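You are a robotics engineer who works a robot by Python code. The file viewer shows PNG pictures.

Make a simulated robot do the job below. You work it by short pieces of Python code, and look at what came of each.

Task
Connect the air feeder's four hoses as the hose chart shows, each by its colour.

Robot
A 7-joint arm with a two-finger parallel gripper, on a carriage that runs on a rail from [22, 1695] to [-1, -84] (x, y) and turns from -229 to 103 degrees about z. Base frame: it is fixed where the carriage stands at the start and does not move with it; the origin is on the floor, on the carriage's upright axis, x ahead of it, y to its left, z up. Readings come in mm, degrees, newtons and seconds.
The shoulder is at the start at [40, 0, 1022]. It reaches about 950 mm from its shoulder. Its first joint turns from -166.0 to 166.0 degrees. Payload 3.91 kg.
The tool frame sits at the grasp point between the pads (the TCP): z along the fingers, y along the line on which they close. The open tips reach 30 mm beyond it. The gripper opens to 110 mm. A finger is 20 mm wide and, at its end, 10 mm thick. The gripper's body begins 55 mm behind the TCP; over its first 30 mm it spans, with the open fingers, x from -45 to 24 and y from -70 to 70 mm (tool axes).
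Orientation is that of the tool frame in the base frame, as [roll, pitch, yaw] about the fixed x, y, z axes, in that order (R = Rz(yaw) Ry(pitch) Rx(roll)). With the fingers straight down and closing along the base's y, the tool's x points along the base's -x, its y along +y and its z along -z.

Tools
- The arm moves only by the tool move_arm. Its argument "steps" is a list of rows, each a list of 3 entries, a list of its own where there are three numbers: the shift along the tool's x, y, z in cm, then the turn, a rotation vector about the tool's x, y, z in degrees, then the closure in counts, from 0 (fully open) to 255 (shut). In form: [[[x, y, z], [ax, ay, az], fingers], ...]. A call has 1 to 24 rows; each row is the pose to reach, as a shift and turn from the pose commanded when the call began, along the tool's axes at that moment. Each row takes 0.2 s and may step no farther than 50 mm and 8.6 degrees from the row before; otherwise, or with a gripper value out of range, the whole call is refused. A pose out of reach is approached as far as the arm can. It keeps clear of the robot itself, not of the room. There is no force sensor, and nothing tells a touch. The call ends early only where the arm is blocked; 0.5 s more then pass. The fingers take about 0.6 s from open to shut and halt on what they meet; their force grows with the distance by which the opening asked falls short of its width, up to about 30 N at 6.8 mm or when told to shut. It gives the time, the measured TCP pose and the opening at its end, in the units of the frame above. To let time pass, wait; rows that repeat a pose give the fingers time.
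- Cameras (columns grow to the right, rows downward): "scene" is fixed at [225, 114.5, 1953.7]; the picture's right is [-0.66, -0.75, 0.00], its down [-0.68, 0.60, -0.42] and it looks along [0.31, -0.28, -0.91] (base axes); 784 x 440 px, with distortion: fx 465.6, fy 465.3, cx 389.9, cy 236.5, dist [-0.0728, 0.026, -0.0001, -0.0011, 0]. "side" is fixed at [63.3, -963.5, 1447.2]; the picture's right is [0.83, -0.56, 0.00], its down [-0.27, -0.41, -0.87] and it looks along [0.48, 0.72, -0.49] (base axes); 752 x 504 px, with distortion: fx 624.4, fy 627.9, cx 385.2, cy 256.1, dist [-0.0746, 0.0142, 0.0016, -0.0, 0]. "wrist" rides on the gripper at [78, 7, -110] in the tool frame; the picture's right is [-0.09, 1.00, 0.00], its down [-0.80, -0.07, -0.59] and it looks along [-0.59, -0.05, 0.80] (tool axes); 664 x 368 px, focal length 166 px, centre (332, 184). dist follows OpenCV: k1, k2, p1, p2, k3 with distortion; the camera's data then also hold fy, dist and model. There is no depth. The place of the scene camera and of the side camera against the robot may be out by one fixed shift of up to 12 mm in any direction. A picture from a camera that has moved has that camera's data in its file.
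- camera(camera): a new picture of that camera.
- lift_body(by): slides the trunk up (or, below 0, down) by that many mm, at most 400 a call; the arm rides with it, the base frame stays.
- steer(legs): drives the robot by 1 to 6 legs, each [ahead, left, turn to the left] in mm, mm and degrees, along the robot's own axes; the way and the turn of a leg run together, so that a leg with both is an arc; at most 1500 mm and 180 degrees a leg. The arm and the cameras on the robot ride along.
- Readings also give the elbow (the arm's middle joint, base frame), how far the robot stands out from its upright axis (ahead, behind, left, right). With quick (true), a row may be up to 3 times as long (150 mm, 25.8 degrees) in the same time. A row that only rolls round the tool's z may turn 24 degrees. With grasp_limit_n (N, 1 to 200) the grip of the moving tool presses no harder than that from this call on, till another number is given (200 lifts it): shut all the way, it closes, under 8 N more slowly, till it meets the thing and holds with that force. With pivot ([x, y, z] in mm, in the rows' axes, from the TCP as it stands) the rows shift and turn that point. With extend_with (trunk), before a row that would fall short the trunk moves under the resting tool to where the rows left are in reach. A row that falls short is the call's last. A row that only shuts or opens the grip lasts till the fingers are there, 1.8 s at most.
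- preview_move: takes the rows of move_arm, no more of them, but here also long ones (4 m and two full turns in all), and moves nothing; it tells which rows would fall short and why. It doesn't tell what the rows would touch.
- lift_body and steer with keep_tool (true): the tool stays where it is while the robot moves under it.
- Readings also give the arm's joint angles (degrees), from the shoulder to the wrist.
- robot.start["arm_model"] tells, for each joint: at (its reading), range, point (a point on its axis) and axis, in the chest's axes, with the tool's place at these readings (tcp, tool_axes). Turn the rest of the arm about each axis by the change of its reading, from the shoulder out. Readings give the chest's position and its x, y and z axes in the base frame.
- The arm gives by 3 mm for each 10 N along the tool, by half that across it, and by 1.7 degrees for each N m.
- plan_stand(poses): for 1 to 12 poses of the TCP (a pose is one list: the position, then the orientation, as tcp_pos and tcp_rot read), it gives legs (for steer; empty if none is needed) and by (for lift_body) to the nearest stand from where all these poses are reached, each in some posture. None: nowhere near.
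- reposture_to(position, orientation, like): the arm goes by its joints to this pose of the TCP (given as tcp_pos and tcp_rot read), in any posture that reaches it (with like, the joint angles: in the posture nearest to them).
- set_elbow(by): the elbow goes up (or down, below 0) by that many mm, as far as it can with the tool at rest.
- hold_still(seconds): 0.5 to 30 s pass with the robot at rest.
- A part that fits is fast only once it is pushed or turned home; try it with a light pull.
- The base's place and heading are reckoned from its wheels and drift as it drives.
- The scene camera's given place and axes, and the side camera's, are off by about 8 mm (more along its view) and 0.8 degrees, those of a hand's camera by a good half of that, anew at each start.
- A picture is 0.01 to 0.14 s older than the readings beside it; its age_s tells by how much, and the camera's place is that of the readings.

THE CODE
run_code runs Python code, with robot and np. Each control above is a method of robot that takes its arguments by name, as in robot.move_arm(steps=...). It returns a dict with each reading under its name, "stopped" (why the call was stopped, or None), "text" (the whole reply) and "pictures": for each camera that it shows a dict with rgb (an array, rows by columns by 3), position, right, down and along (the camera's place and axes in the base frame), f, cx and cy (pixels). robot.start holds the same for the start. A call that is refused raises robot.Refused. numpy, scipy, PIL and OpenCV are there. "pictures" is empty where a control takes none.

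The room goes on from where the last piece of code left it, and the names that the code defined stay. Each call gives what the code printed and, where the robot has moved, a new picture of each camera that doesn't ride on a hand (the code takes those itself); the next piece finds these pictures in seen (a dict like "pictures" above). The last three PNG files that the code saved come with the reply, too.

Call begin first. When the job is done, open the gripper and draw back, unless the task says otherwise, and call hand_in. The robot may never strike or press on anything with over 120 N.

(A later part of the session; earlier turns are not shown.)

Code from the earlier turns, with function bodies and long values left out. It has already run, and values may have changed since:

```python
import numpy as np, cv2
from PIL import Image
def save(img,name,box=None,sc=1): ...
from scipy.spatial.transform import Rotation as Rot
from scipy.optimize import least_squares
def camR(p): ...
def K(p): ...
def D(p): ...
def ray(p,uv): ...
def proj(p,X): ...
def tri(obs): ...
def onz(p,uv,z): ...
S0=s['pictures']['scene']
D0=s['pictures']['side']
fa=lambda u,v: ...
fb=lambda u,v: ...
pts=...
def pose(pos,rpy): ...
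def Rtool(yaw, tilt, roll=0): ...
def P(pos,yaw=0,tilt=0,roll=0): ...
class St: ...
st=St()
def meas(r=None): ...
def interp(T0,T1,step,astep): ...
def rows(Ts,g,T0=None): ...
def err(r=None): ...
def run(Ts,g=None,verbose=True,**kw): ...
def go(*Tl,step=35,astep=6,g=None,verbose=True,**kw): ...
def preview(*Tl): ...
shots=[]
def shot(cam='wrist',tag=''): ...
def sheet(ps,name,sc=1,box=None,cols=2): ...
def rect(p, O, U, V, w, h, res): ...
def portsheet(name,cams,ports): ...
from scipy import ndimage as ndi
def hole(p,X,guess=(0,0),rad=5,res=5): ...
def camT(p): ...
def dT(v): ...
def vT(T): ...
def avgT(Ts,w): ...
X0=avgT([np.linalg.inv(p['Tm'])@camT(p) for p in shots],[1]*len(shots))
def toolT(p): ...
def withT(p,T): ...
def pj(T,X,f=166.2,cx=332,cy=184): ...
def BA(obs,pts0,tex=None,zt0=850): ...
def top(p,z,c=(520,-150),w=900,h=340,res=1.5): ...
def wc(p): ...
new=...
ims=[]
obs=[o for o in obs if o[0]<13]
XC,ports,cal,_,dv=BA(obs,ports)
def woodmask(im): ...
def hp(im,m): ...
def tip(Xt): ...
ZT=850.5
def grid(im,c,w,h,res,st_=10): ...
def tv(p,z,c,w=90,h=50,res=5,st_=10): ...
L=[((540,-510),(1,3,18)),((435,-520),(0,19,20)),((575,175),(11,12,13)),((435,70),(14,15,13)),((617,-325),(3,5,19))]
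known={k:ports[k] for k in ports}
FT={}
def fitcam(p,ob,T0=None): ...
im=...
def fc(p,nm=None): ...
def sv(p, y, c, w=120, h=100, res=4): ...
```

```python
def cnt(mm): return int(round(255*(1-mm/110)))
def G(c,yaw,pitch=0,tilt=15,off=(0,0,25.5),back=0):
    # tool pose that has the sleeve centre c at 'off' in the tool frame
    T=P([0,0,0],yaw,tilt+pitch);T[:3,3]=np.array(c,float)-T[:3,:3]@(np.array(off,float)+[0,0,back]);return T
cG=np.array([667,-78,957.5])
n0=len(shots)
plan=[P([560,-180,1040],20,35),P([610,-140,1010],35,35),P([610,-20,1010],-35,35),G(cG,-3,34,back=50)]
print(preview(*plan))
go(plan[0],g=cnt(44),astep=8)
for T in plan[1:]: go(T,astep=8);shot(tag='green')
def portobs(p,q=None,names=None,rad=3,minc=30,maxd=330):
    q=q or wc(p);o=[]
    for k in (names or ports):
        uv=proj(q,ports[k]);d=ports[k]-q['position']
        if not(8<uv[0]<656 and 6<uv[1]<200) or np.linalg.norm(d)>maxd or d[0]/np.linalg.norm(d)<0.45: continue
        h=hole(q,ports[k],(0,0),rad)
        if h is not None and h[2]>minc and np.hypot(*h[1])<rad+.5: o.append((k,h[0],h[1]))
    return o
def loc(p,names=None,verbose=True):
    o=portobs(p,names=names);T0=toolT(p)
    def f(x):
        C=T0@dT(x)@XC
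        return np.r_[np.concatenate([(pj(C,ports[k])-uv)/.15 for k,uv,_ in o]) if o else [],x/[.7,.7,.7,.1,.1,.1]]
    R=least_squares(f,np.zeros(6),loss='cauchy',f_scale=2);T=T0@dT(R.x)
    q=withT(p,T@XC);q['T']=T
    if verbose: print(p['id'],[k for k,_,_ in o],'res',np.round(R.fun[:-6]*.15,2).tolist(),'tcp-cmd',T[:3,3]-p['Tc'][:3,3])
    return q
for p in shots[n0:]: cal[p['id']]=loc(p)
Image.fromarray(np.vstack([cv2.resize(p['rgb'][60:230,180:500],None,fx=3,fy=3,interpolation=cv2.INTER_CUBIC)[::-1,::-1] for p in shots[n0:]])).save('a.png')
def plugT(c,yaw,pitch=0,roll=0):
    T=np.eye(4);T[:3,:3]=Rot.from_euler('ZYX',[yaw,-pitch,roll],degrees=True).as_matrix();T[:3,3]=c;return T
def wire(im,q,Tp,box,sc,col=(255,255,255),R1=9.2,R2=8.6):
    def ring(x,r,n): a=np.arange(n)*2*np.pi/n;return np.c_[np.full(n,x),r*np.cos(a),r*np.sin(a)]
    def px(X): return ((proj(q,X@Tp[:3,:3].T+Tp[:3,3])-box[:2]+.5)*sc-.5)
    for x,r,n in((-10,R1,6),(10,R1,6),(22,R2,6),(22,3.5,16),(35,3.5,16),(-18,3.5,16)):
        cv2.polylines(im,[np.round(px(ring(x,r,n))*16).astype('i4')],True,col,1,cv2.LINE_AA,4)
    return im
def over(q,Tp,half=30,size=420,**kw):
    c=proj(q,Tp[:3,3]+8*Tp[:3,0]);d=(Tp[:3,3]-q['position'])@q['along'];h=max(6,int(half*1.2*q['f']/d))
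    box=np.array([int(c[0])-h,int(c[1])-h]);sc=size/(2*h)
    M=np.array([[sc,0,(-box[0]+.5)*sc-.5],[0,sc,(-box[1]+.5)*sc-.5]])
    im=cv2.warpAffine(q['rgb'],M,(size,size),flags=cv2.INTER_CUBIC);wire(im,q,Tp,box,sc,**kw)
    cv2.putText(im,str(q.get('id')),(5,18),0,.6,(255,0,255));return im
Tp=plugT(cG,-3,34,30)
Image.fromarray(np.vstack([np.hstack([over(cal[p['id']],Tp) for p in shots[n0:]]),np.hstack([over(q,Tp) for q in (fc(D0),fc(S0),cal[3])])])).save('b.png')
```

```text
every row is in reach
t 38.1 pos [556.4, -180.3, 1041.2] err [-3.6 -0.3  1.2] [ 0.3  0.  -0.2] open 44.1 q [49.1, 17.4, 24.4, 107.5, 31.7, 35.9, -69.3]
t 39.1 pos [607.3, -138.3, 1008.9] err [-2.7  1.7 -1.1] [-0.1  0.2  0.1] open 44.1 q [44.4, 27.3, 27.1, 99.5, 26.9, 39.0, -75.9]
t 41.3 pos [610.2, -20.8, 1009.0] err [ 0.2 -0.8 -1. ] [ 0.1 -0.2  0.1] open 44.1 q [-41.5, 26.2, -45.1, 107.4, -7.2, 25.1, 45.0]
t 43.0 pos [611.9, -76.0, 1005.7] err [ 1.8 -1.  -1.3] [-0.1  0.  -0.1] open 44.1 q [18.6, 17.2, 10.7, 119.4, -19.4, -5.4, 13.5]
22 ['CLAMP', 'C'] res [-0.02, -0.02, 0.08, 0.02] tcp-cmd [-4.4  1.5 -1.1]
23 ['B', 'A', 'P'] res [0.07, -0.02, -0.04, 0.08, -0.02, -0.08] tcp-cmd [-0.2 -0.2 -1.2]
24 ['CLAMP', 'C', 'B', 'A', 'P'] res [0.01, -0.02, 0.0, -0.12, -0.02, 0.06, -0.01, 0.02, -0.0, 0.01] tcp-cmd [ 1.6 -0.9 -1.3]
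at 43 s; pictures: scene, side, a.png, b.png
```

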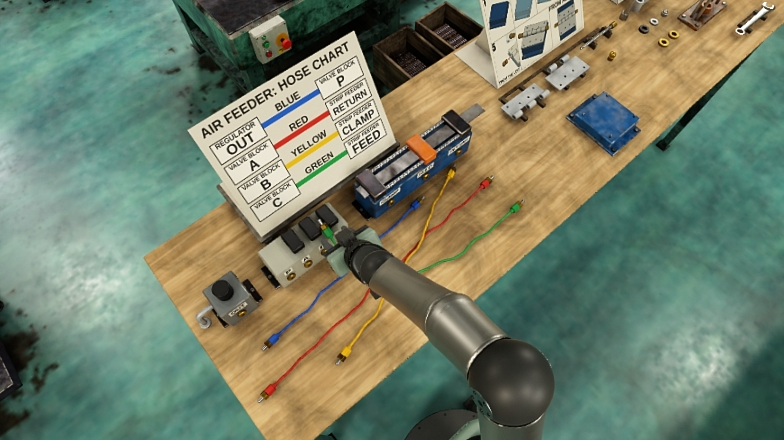

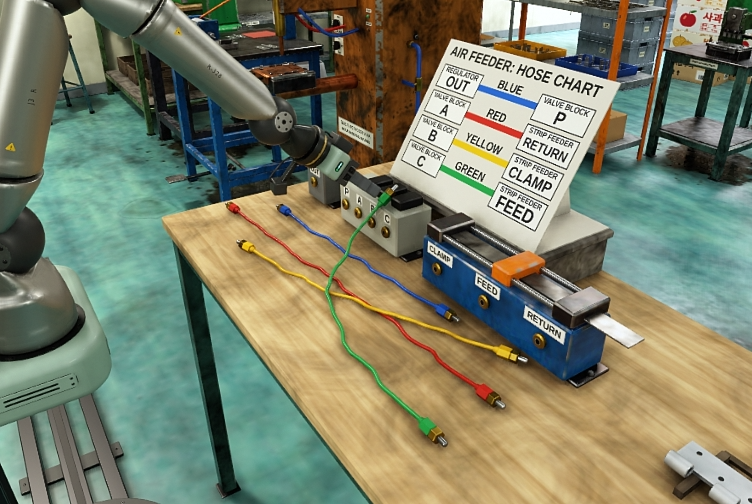

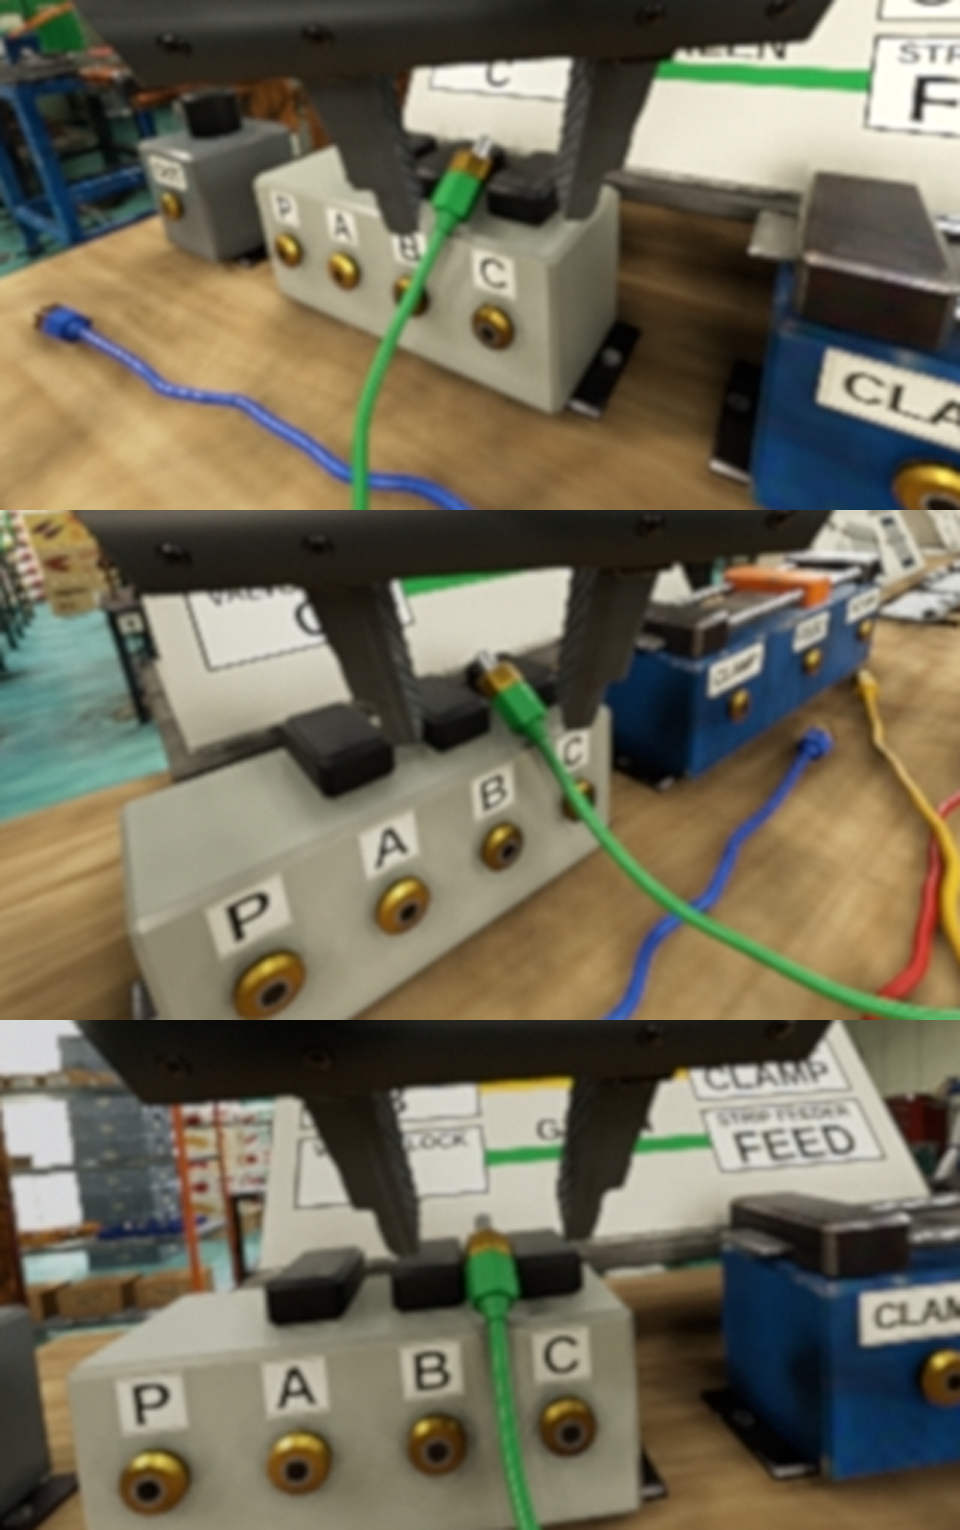

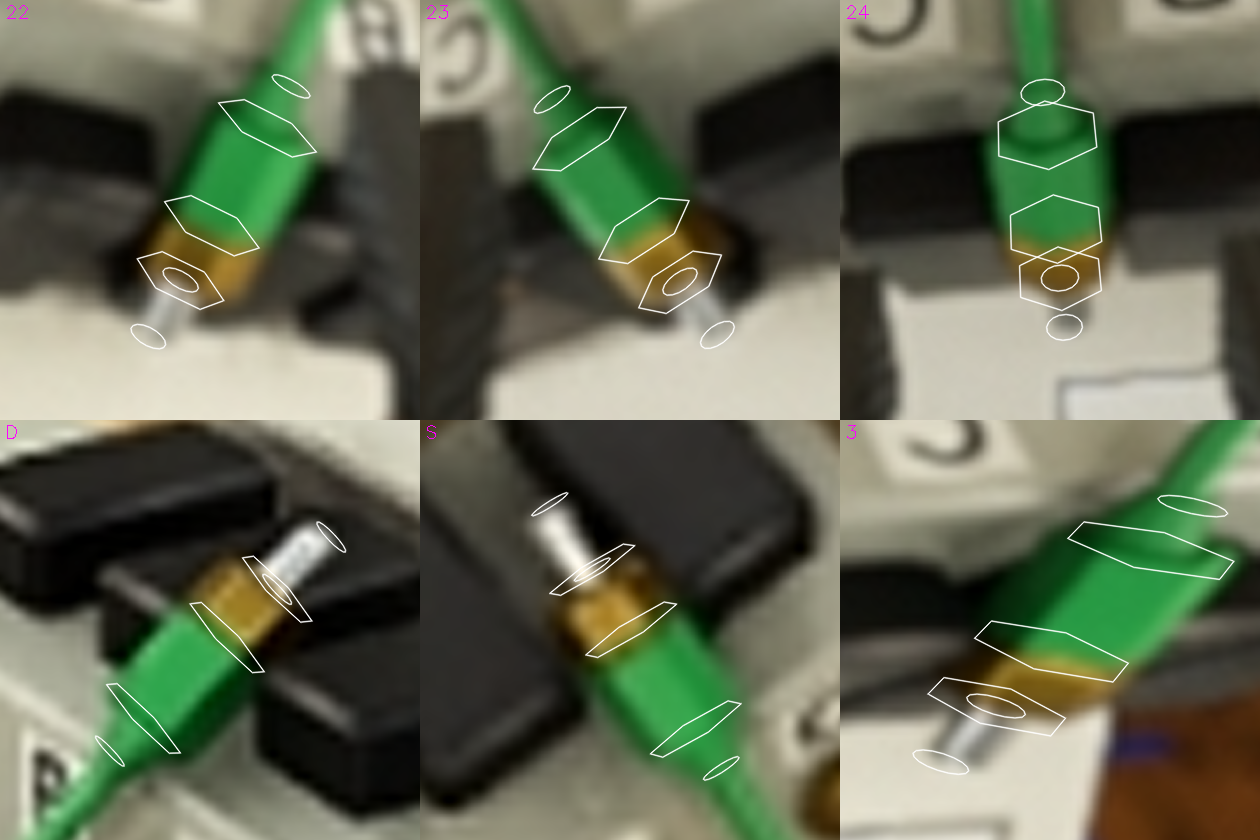

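```python
g=lambda U,V:(499.5-(U+.5)/3,229.5-(V+.5)/3)
print('A bottom front left',*tri([(cal[23],g(331,287)),(cal[24],g(270,303))]))
print('A top front left',*tri([(cal[23],g(324,250)),(cal[24],g(268,268))]))
print('A bottom front right',*tri([(cal[23],g(394,262)),(cal[24],g(340,298))]))
print('block top front left',*tri([(cal[23],g(138,412)),(cal[24],g(72,365)),(cal[22],g(256,180))]))
print('block top front right',*tri([(cal[24],g(632,305)),(cal[22],g(550,255))]))
Tp=plugT([667,-78,957],-2,33,0)
ims=[over(q,Tp,R1=10,R2=9.5) for q in [cal[22],cal[23],cal[24],fc(D0),fc(S0),cal[3]]]
Image.fromarray(np.vstack([np.hstack(ims[:3]),np.hstack(ims[3:])])).save('b.png')
Image.fromarray(np.hstack([sv(cal[23],13,(680,945),80,60,6),sv(fc(D0),-117,(680,945),80,60,6),sv(cal[22],-117,(680,945),80,60,6)])).save('a.png')
```

```text
A bottom front left [675.7  10.9 945.7] [0.1, 0.1]
A top front left [677.4  10.6 960.1] [0.8, 0.8]
A bottom front right [676.3 -16.1 944.4] [0.1, 0.1]
block top front left [661.4  74.9 939.3] [1.9, 2.8, 1.3]
block top front right [ 658.4 -130.4  938.9] [3.8, 3.8]
at 43 s; pictures: b.png, a.png
```

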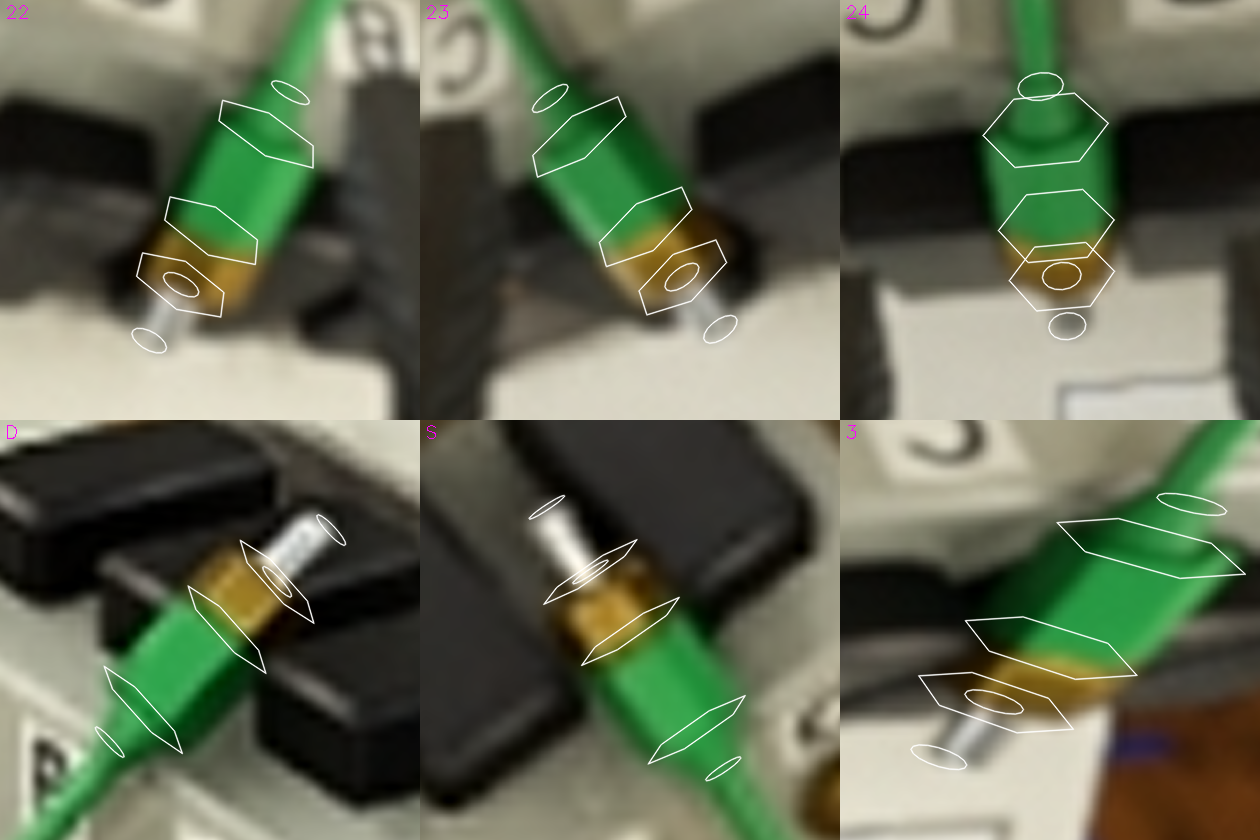

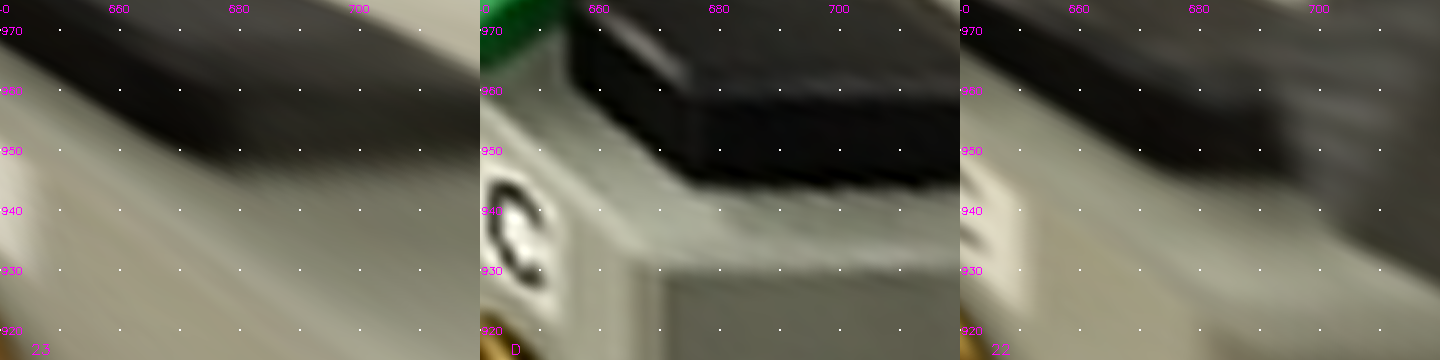

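```python
def settle(T,n=3,tol=0.4,names=None,step=20,first=True):
    if first: go(T,step=step,verbose=False)
    for i in range(n+1):
        p=shot();q=loc(p,names,verbose=False);cal[p['id']]=q
        e=q['T'][:3,3]-T[:3,3];er=Rot.from_matrix(q['T'][:3,:3]@T[:3,:3].T).as_rotvec(degrees=True)
        print(p['id'],'off target',e,er,'cmd-target',st.T[:3,3]-T[:3,3],'open',st.last['opening'])
        if np.abs(e).max()<tol or i==n: break
        Tn=st.T.copy();Tn[:3,3]-=e;go(Tn,verbose=False)
    return q
def rel(d,step=10,**kw):
    Tn=st.T.copy();Tn[:3,3]+=d;return go(Tn,step=step,**kw)
def zoom(p,box=(270,110,410,220),sc=5): return cv2.resize(np.ascontiguousarray(p['rgb'][box[1]:box[3],box[0]:box[2]][::-1,::-1]),None,fx=sc,fy=sc,interpolation=cv2.INTER_CUBIC)
def around(q,X,half=40,size=550):
    c=proj(q,X);d=(np.array(X)-q['position'])@q['along'];h=half*q['f']/d;sc=size/(2*h)
    M=np.array([[sc,0,size/2-c[0]*sc],[0,sc,size/2-c[1]*sc]]);return cv2.warpAffine(q['rgb'],M,(size,size),flags=cv2.INTER_CUBIC)
cG=np.array([667,-78,957.])
go(st.T,g=cnt(36))
q=settle(G(cG,-2,33,off=(-3.6,0,27.7),back=14))
rel(14*st.T[:3,2],step=5)
q=settle(G(cG,-2,33,off=(-3.6,0,27.7)),first=False,n=1)
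d=fc(shot('side'))
Image.fromarray(np.hstack([zoom(q),around(d,cG)])).save('a.png')
```

```text
t 43.3 pos [611.8, -76.0, 1005.6] err [ 1.7 -1.  -1.4] [-0.1  0.  -0.2] open 35.6 q [18.6, 17.2, 10.8, 119.4, -19.5, -5.4, 13.5]
25 off target [ 1.5 -0.6 -0.7] [ 0.  -0.1 -0.1] cmd-target [0. 0. 0.] open 35.6
26 off target [-0.2  0.7  0.2] [ 0.  -0.1 -0.2] cmd-target [-1.5  0.6  0.7] open 35.6
27 off target [-0.9 -0.4  0.1] [ 0.  -0.  -0.2] cmd-target [-1.2 -0.   0.6] open 35.6
28 off target [-0.1  0.7  0.1] [ 0.  -0.1 -0.1] cmd-target [-0.3  0.4  0.5] open 35.6
t 46.5 pos [644.6, -77.5, 973.4] err [ 0.8 -0.7  0. ] [-0.  -0.1 -0.2] open 35.6 q [16.5, 24.3, 8.9, 114.2, -19.4, -6.3, 12.5]
29 off target [-0.  -0.2 -0.2] [ 0.1 -0.1 -0.2] cmd-target [-0.3  0.4  0.5] open 35.6
at 47 s; pictures: scene, side, a.png
```

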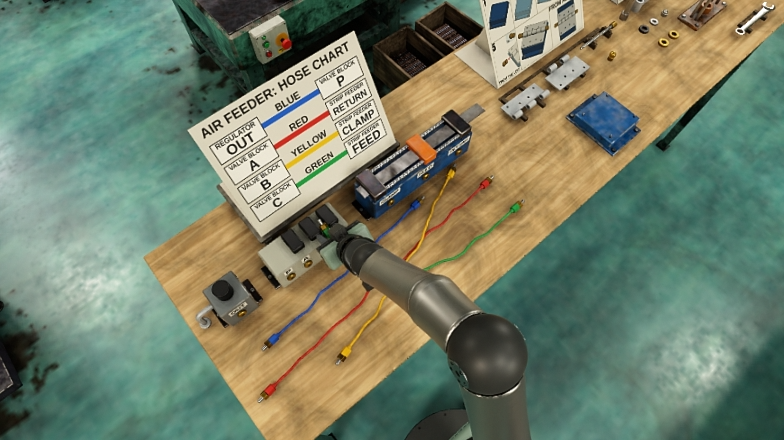

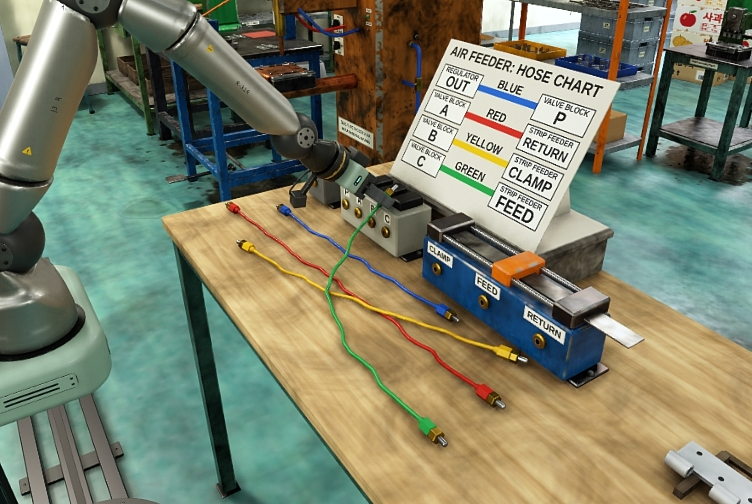

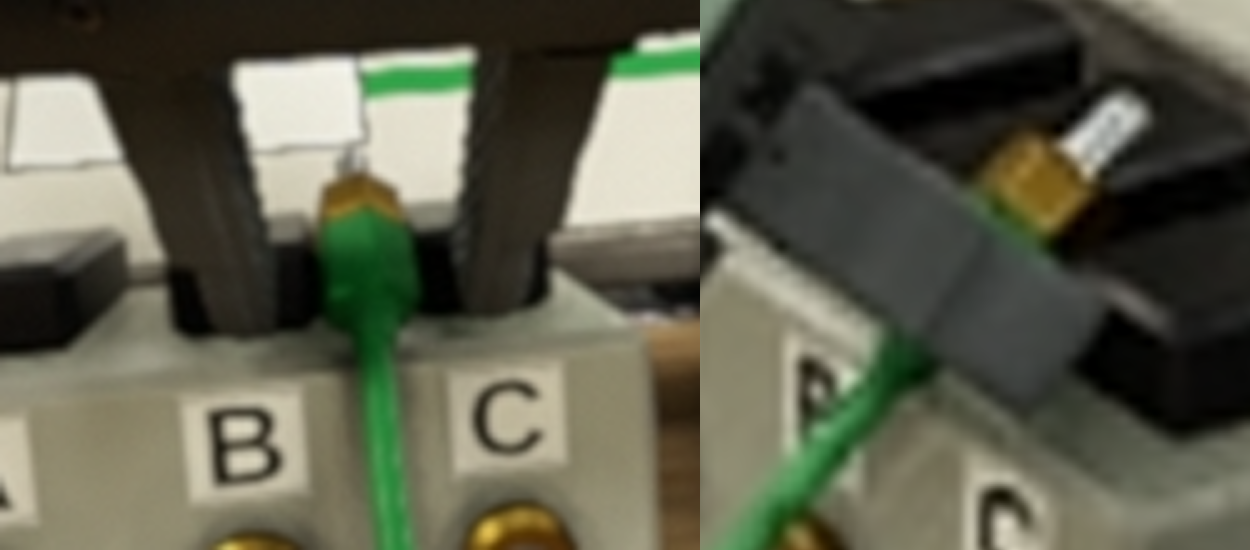

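```python
def grip(mm=None,**kw):
    return go(st.T,g=255 if mm is None else cnt(mm),**kw)
grip(24);grip()
q=loc(shot());d=fc(shot('side'))
a=np.hstack([zoom(q),around(d,cG)])
rel([-8,0,18],step=6)
q=loc(shot());d=fc(shot('side'))
Image.fromarray(np.vstack([a,np.hstack([zoom(q),around(d,cG+[-8,0,18])])])).save('a.png')
```

```text
t 47.1 pos [644.5, -77.7, 973.7] err [ 0.7 -0.9  0.3] [-0.  -0.1 -0.2] open 24.4 q [16.5, 24.3, 8.9, 114.2, -19.4, -6.4, 12.5]
t 47.7 pos [644.1, -77.8, 973.9] err [ 0.3 -1.   0.5] [ 0.1 -0.2 -0.1] open 16.1 q [16.5, 24.2, 9.0, 114.2, -19.4, -6.4, 12.5]
31 ['CLAMP', 'C', 'B', 'A', 'P'] res [-0.0, 0.03, -0.0, -0.13, -0.02, 0.06, 0.0, -0.12, -0.0, 0.14] tcp-cmd [ 0.2 -0.6  0.2]
t 49.0 pos [635.6, -75.2, 991.2] err [-0.2  1.6 -0.2] [-0.1  0.  -0.4] open 16.1 q [18.8, 21.6, 11.6, 115.1, -20.1, -4.3, 13.0]
33 ['CLAMP', 'C', 'B', 'A', 'P', 'OUT'] res [0.02, -0.08, -0.1, -0.11, 0.07, 0.11, -0.04, 0.09, 0.07, 0.08, -0.03, -0.12] tcp-cmd [-0.3  0.8 -0.5]
at 49 s; pictures: scene, side, a.png
```

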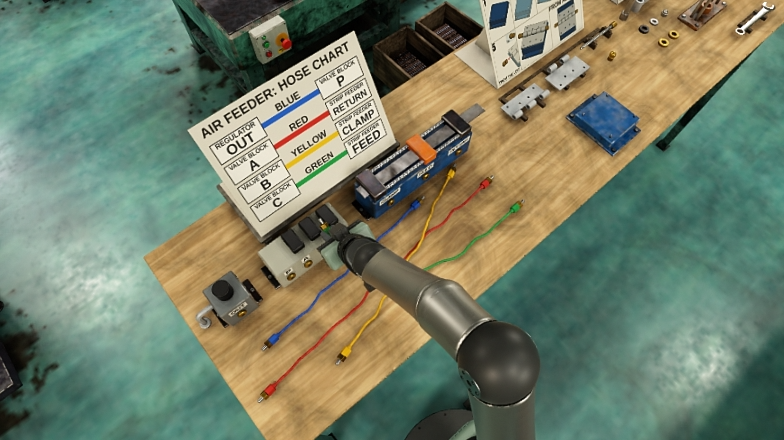

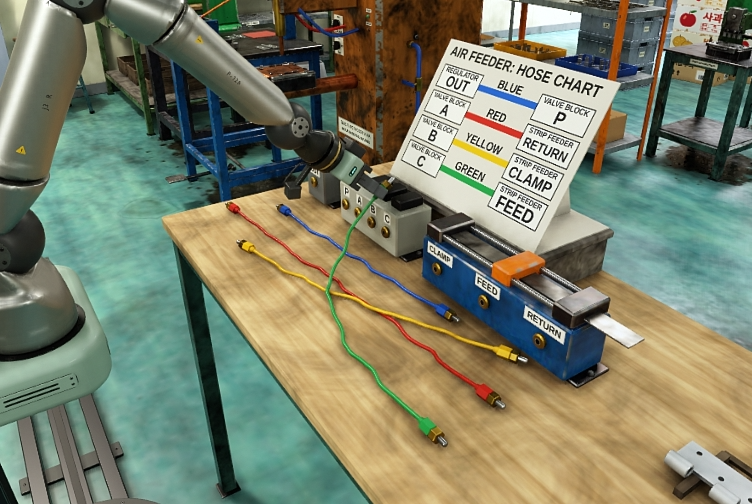

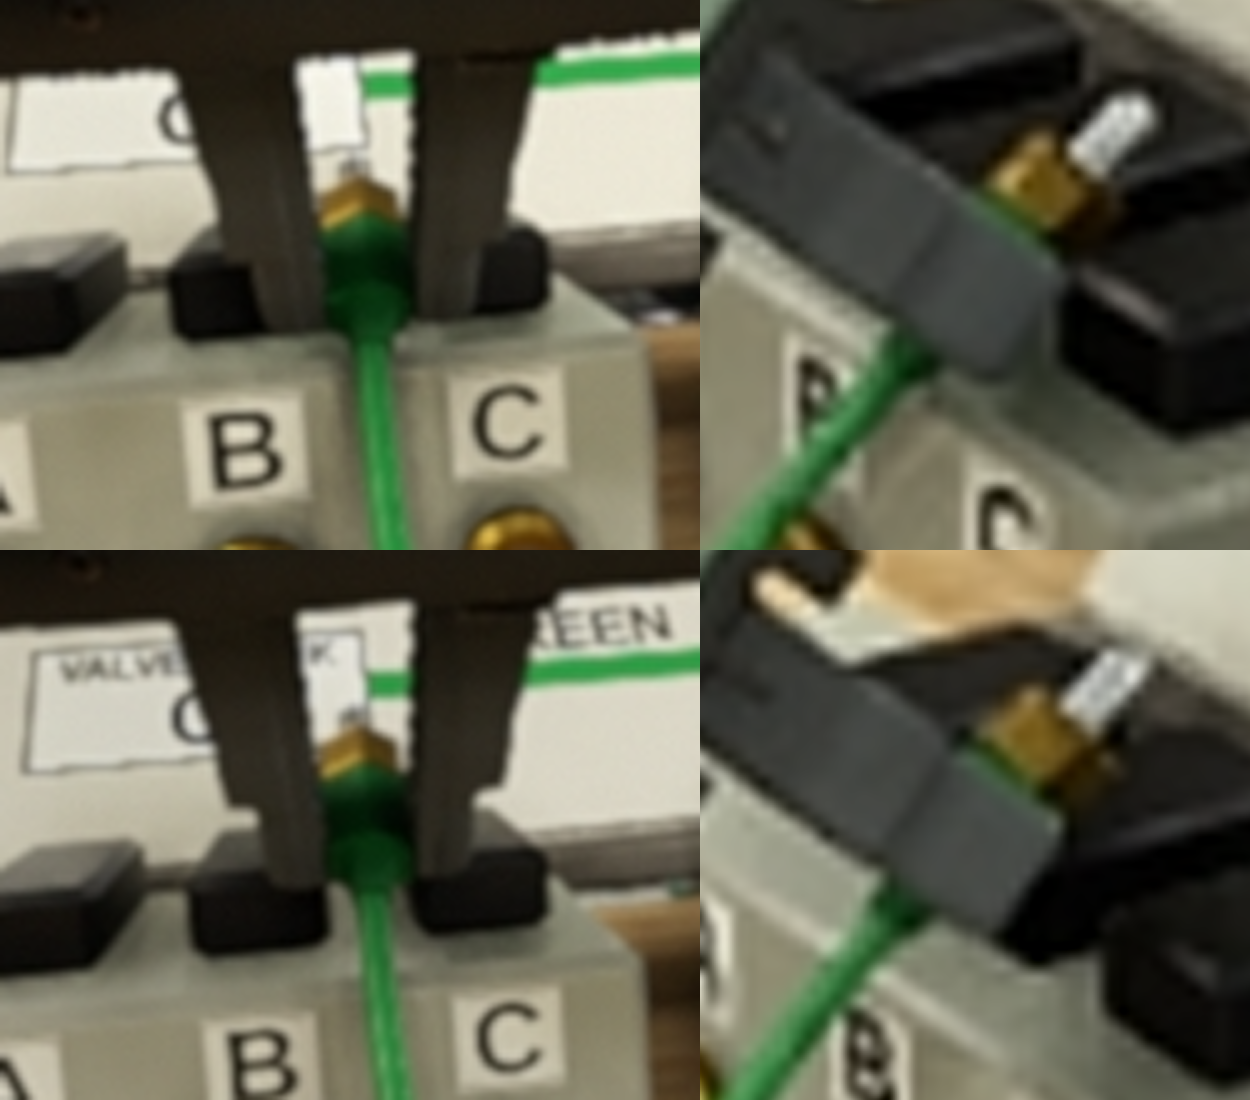

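```python
YAW=-0.7; AX=np.array([np.cos(np.radians(YAW)),np.sin(np.radians(YAW)),0])
H=np.linalg.inv(G(cG,-2,33,off=(-3.6,0,27.7)))@plugT(cG,-2,33,0)   # plug in the tool frame
def toolfor(Tp,H): return Tp@np.linalg.inv(H)
def atport(k,gap,H,dy=0,dz=0): return toolfor(plugT(ports[k]-AX*(36+gap)+[0,dy,dz],YAW),H)
plan=[toolfor(plugT([605,-90,965],-1,20),H),toolfor(plugT([592,-101,925],-1,0),H),atport('C',14,H)]
print(preview(*plan))
go(*plan,step=20,astep=5)
q=settle(plan[-1],first=False,names=['CLAMP','B','A','P'])
d=fc(shot('side'));sc_=fc(shot('scene'))
Tp=q['T']@H@dT(np.array([0,0,0,30,0,0]))
ims=[over(x,Tp,R1=10.5,R2=10,size=450,half=35) for x in (q,d,sc_)]
raw=[over(x,Tp,R1=10.5,R2=10,size=450,half=35,col=(0,0,0)) for x in ()]
Image.fromarray(np.hstack(ims)).save('a.png')
Image.fromarray(np.hstack([zoom(q),around(d,Tp[:3,3]+[25,0,0])])).save('b.png')
```

```text
every row is in reach
t 51.2 pos [587.8, -100.0, 924.2] err [ 0.   1.5 -1.8] [-0.2  0.1 -0.2] open 16.1 q [35.7, 32.2, 31.8, 104.1, -25.1, 35.1, 9.8]
35 off target [ 0.3  1.5 -2.8] [-0.2  0.1 -0.1] cmd-target [0. 0. 0.] open 16.1
36 off target [-0.1 -1.1  0.4] [-0.2  0.  -0.2] cmd-target [-0.3 -1.5  2.8] open 16.1
37 off target [-0.2 -0.9  0.3] [-0.2  0.  -0.2] cmd-target [-0.2 -0.5  2.5] open 16.1
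38 off target [0.8 1.2 0.5] [-0.2  0.1 -0.1] cmd-target [0.  0.4 2.2] open 16.1
at 53 s; pictures: scene, side, a.png, b.png
```

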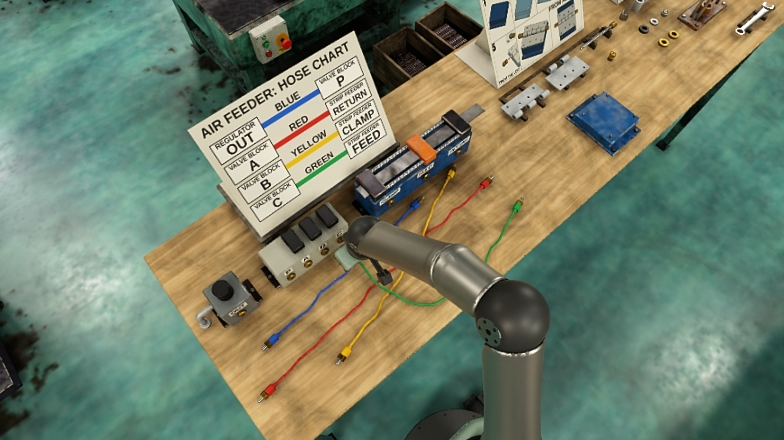

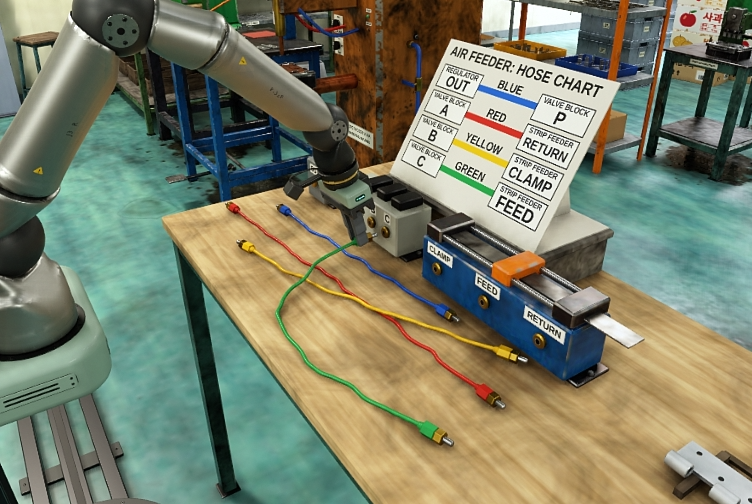

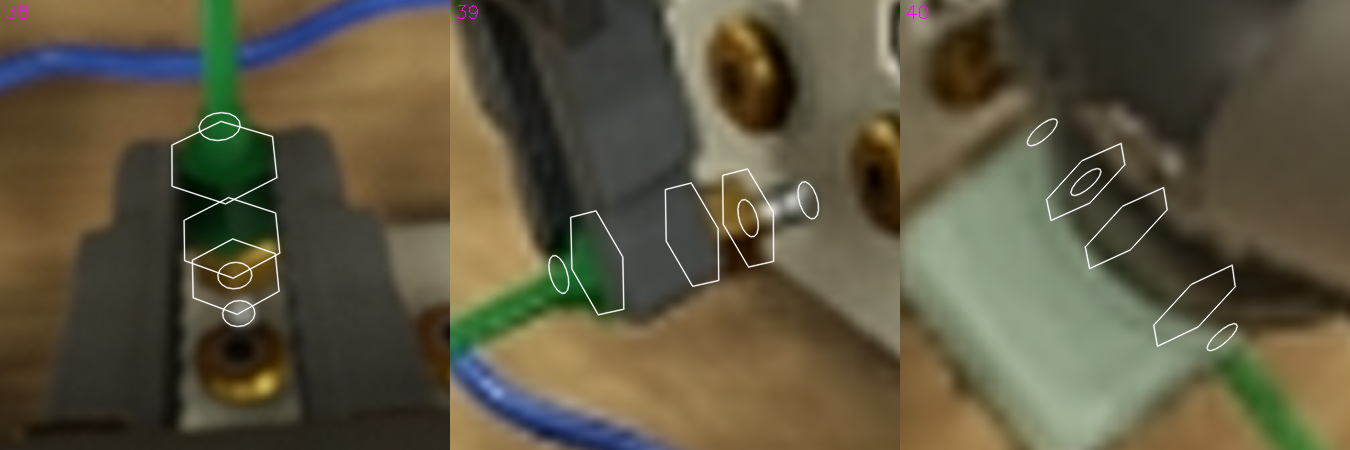

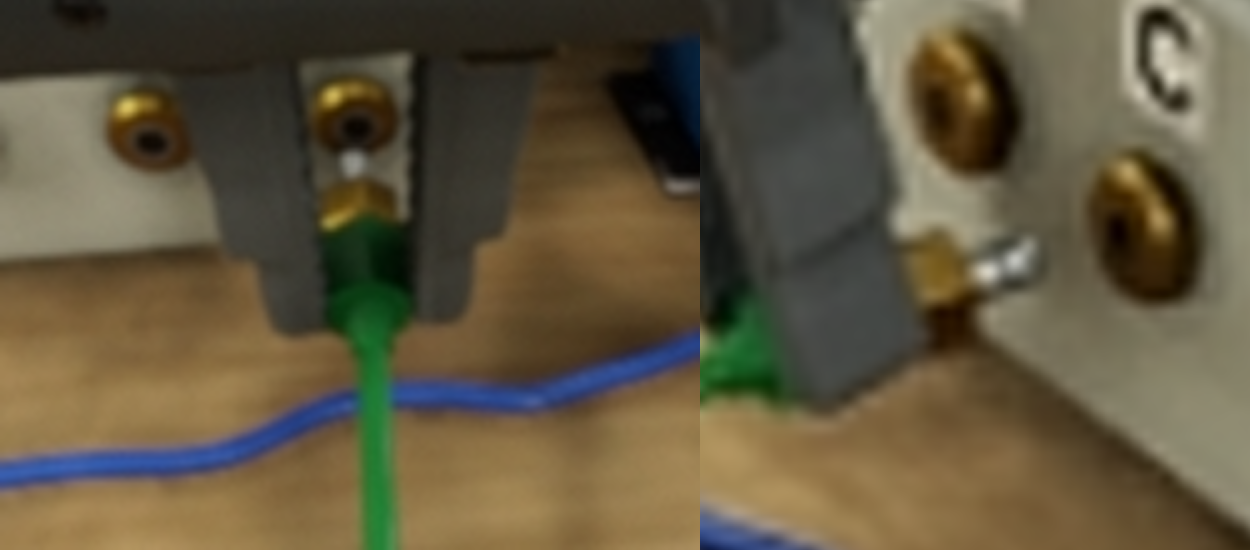

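```python
def avgshot(cam,n=3):
    p=shot(cam);ims=[p['rgb'].astype(float)]+[robot.camera(camera=cam)['pictures'][cam]['rgb'].astype(float) for _ in range(n-1)]
    p['rgb']=np.mean(ims,0).round().astype('u1');return p
LAT=np.array([-AX[1],AX[0],0])
def axisview(q,k,mode,x0=-100,x1=15,h=40,res=11):
    w=x1-x0;O=ports[k]+AX*(x0+x1)/2
    im=np.ascontiguousarray(rect(q,O,AX,(0,0,-1) if mode=='z' else -LAT,w,h,res))
    v=int(h/2*res)
    for x in range(x0,x1,5):
        u=int((x-x0)*res)
        for dv in(-10,-5,0,5,10):
            if dv==0 or x%10==0: cv2.circle(im,(u,v+dv*res),2 if dv==0 else 1,(255,0,255) if dv==0 else (0,255,255),-1)
        if x%10==0: cv2.putText(im,str(x),(u-10,12),0,.45,(255,0,255))
    return im
def check(k,name='a.png',names=None,scene=False):
    q=loc(avgshot('wrist',2),names or [n for n in ports if n!=k]);d=fc(avgshot('side'))
    ims=[axisview(q,k,'y'),axisview(d,k,'z')]
    if scene: ims.append(axisview(fc(avgshot('scene')),k,'y'))
    Image.fromarray(np.vstack(ims)).save(name)
    Tp=q['T']@H;tip=Tp[:3,3]+36*Tp[:3,0]-ports[k];print('model tip along,left,up',np.array([tip@AX,tip@LAT,tip[2]]))
    return q,d
q,d=check('C')
```

```text
41 ['B', 'A', 'P'] res [0.07, 0.01, -0.0, 0.0, -0.05, 0.0] tcp-cmd [ 0.8  0.8 -1.8]
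model tip along,left,up [-13.2   1.    0.4]
at 53 s; pictures: a.png
```

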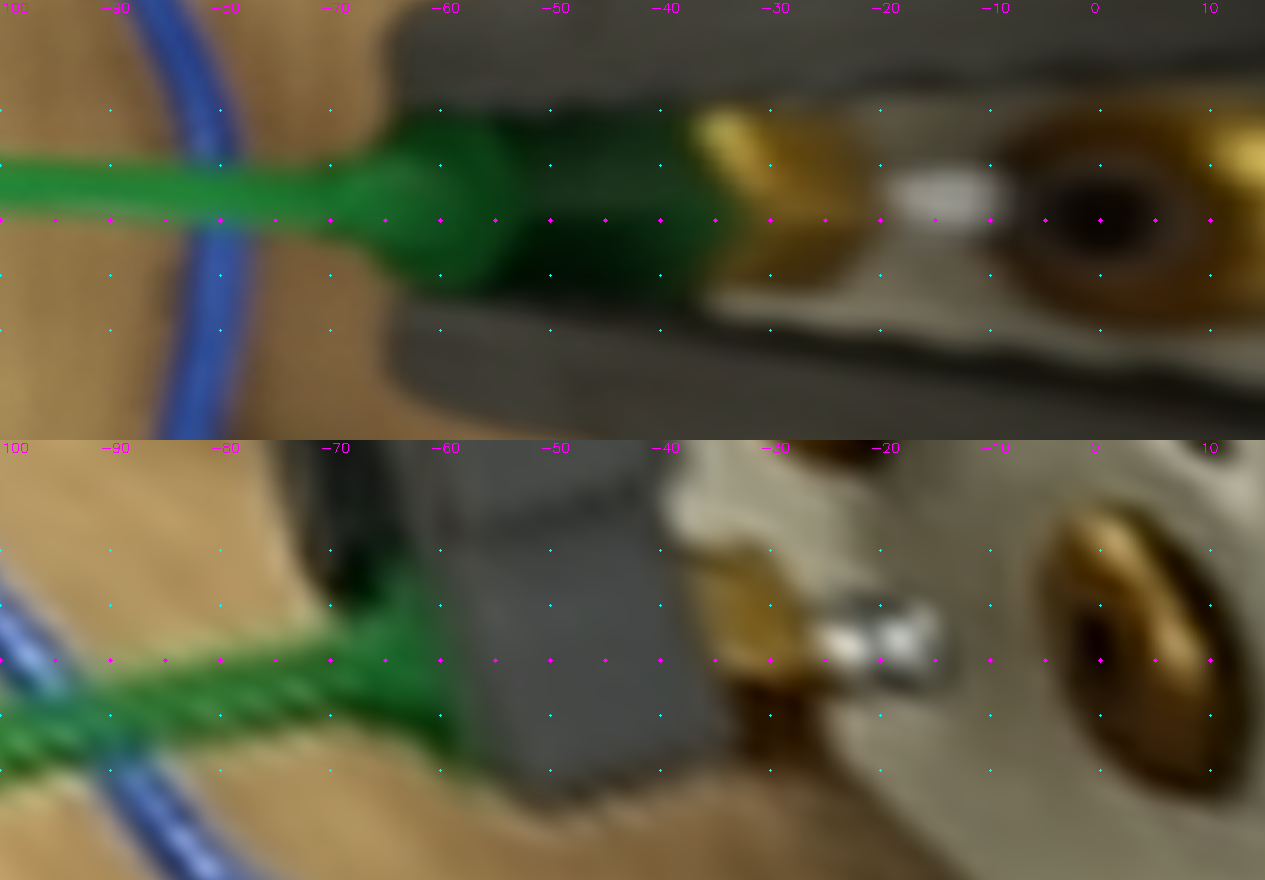

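```python
def fixH(q,k,tip,pitch=None,yaw=None):
    # tip = measured (along,left,up) of the nipple tip from the port
    Tp=q['T']@H;e=Rot.from_matrix(Tp[:3,:3]).as_euler('ZYX',degrees=True)
    N=plugT([0,0,0],e[0] if yaw is None else yaw,-e[1] if pitch is None else pitch,e[2])
    N[:3,3]=ports[k]+AX*tip[0]+LAT*tip[1]+[0,0,tip[2]]-36*N[:3,0]
    return np.linalg.inv(q['T'])@N
H=fixH(q,'C',(-13.2,1.7,-0.4),pitch=2)
def tipoff(q,k):
    Tp=q['T']@H;tip=Tp[:3,3]+36*Tp[:3,0]-ports[k];return np.array([tip@AX,tip@LAT,tip[2]])
def creep(k,gaps,gain=0.7,names=None,bias=None):
    b=np.zeros(3) if bias is None else np.array(bias,float)
    for gp in gaps:
        T=atport(k,gp,H);T[:3,3]+=b;go(T,step=4,verbose=False)
        q=loc(shot(),names or [n for n in ports if n!=k],verbose=False);cal[q['id']]=q;o=tipoff(q,k)
        print(q['id'],'gap asked',gp,'tip',o,'bias',b,'open',st.last['opening'],'reading err',err()[0])
        b=b-gain*(LAT*o[1]+np.array([0,0,o[2]]))
    return q,b
q,b=creep('C',[11,8,5,3],bias=[0,0,2])
q,d=check('C')
```

```text
43 gap asked 11 tip [-10.    0.8   0.7] bias [0. 0. 2.] open 16.1 reading err [ 1.4  1.5 -2.2]
44 gap asked 8 tip [-8.4 -1.2  0.2] bias [-0.  -0.6  1.5] open 16.1 reading err [ 0.1 -0.1 -0.8]
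45 gap asked 5 tip [-4.9 -0.2  0.6] bias [0.  0.3 1.4] open 16.1 reading err [-0.1 -0.5 -0.2]
46 gap asked 3 tip [-2.7  0.4  0.6] bias [0.  0.4 1. ] open 16.1 reading err [ 0.7 -0.2  0.8]
47 ['CLAMP', 'B', 'A', 'P'] res [-0.02, -0.02, 0.08, 0.02, -0.08, -0.06, 0.01, 0.04] tcp-cmd [ 0.4  0.2 -0.2]
model tip along,left,up [-2.7  0.4  0.6]
at 55 s; pictures: scene, side, a.png
```

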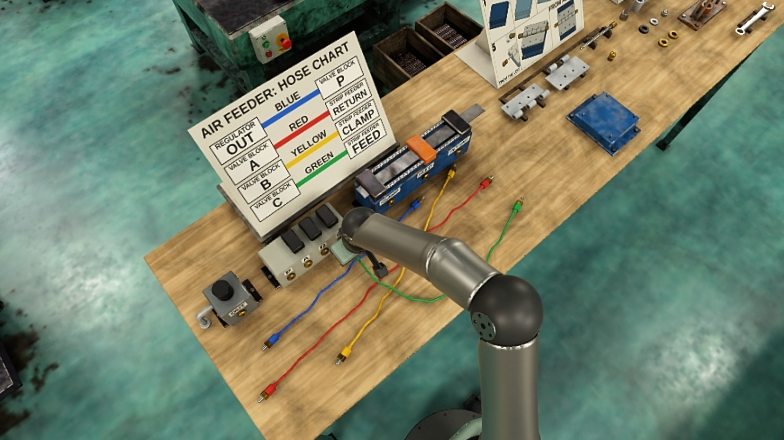

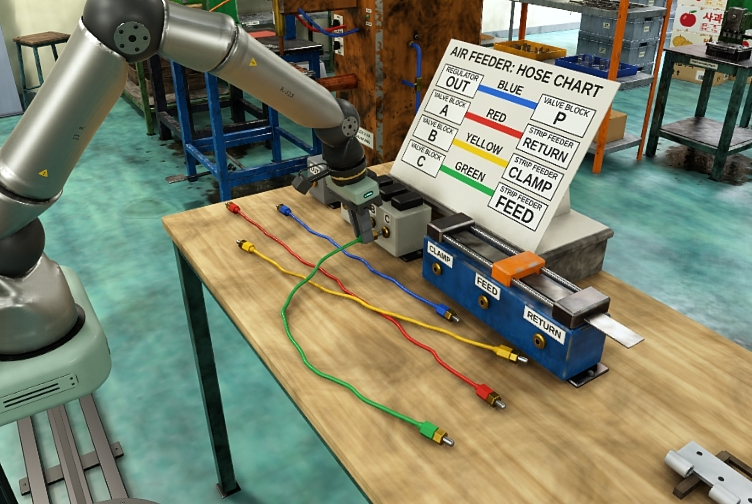

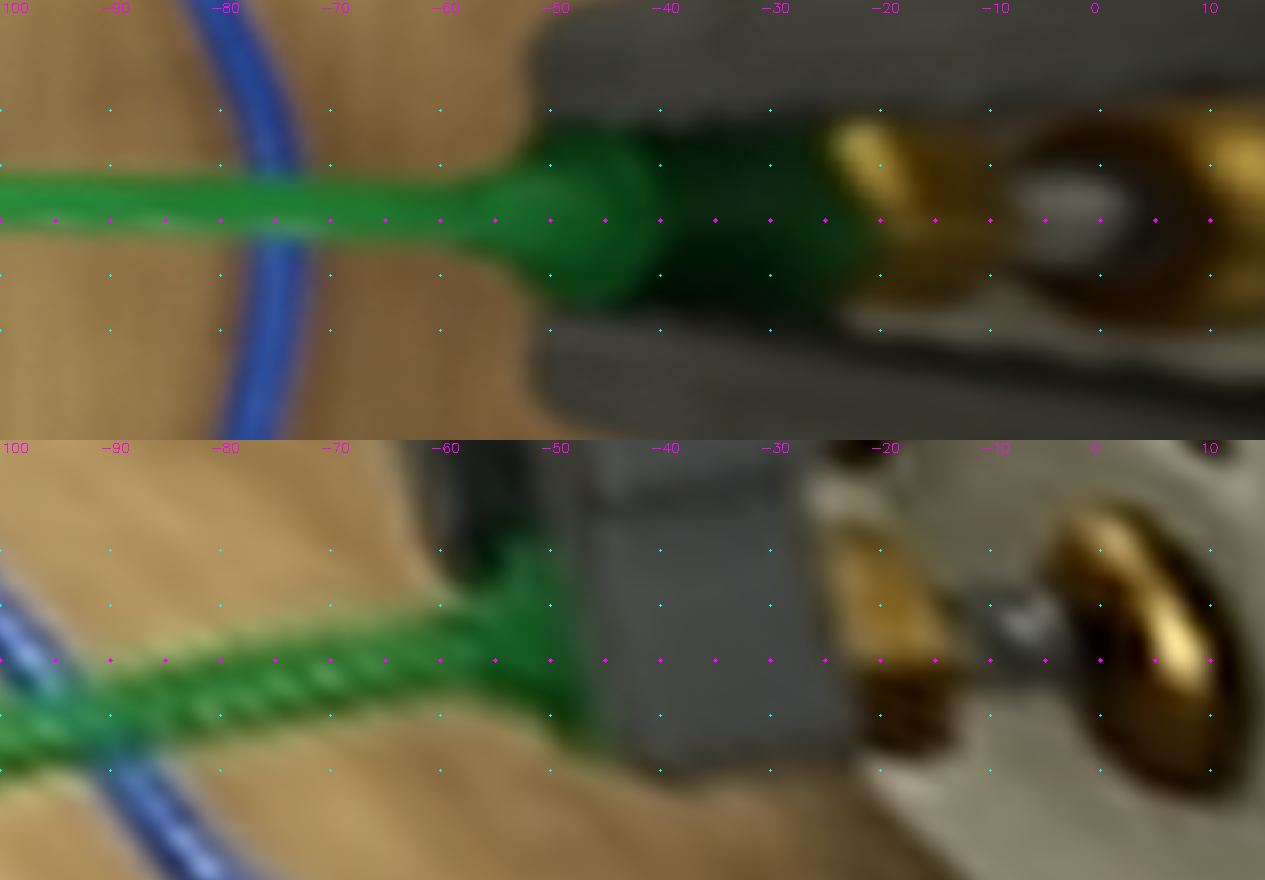

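```python
def push(k,gaps,b,lag=3.5,names=None):
    for gp in gaps:
        T=atport(k,gp,H);T[:3,3]+=b;go(T,step=3,verbose=False)
        q=loc(shot(),names or [n for n in ports if n!=k],verbose=False);cal[q['id']]=q;o=tipoff(q,k)
        print(q['id'],'depth asked',-gp,'tip',o,'open',st.last['opening'],'reading err',*err())
        if -gp-o[0]>lag: print('lagging');break
    return q
q=push('C',[0,-3,-6,-9,-12,-14],b)
q,d=check('C')
```

```text
49 depth asked 0 tip [ 0.4 -0.8  0.1] open 16.1 reading err [ 0.2 -0.9 -0.5] [ 0.   0.2 -0.2]
50 depth asked 3 tip [ 3.2 -0.1 -0.2] open 16.2 reading err [ 0.5  0.6 -0.4] [ 0.   0.4 -0.1]
51 depth asked 6 tip [ 5.1 -0.1 -0.4] open 16.2 reading err [ 0.4 -1.3  0.2] [ 0.   0.7 -0.1]
52 depth asked 9 tip [ 7.6 -0.1 -0.4] open 16.2 reading err [-1.1  0.3 -0.2] [ 0.   0.6 -0.1]
53 depth asked 12 tip [ 9.3 -0.1 -0.5] open 16.2 reading err [-2.  -0.6 -0.2] [ 0.   0.7 -0.1]
54 depth asked 14 tip [ 9.9  0.1 -0.5] open 16.2 reading err [-3.   0.6 -0.5] [ 0.   0.9 -0.2]
lagging
55 ['CLAMP', 'B', 'A', 'P'] res [-0.02, -0.0, -0.0, -0.07, -0.01, -0.02, 0.02, 0.06] tcp-cmd [-3.7  0.1 -0.5]
model tip along,left,up [ 9.9  0.1 -0.5]
at 58 s; pictures: scene, side, a.png
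```

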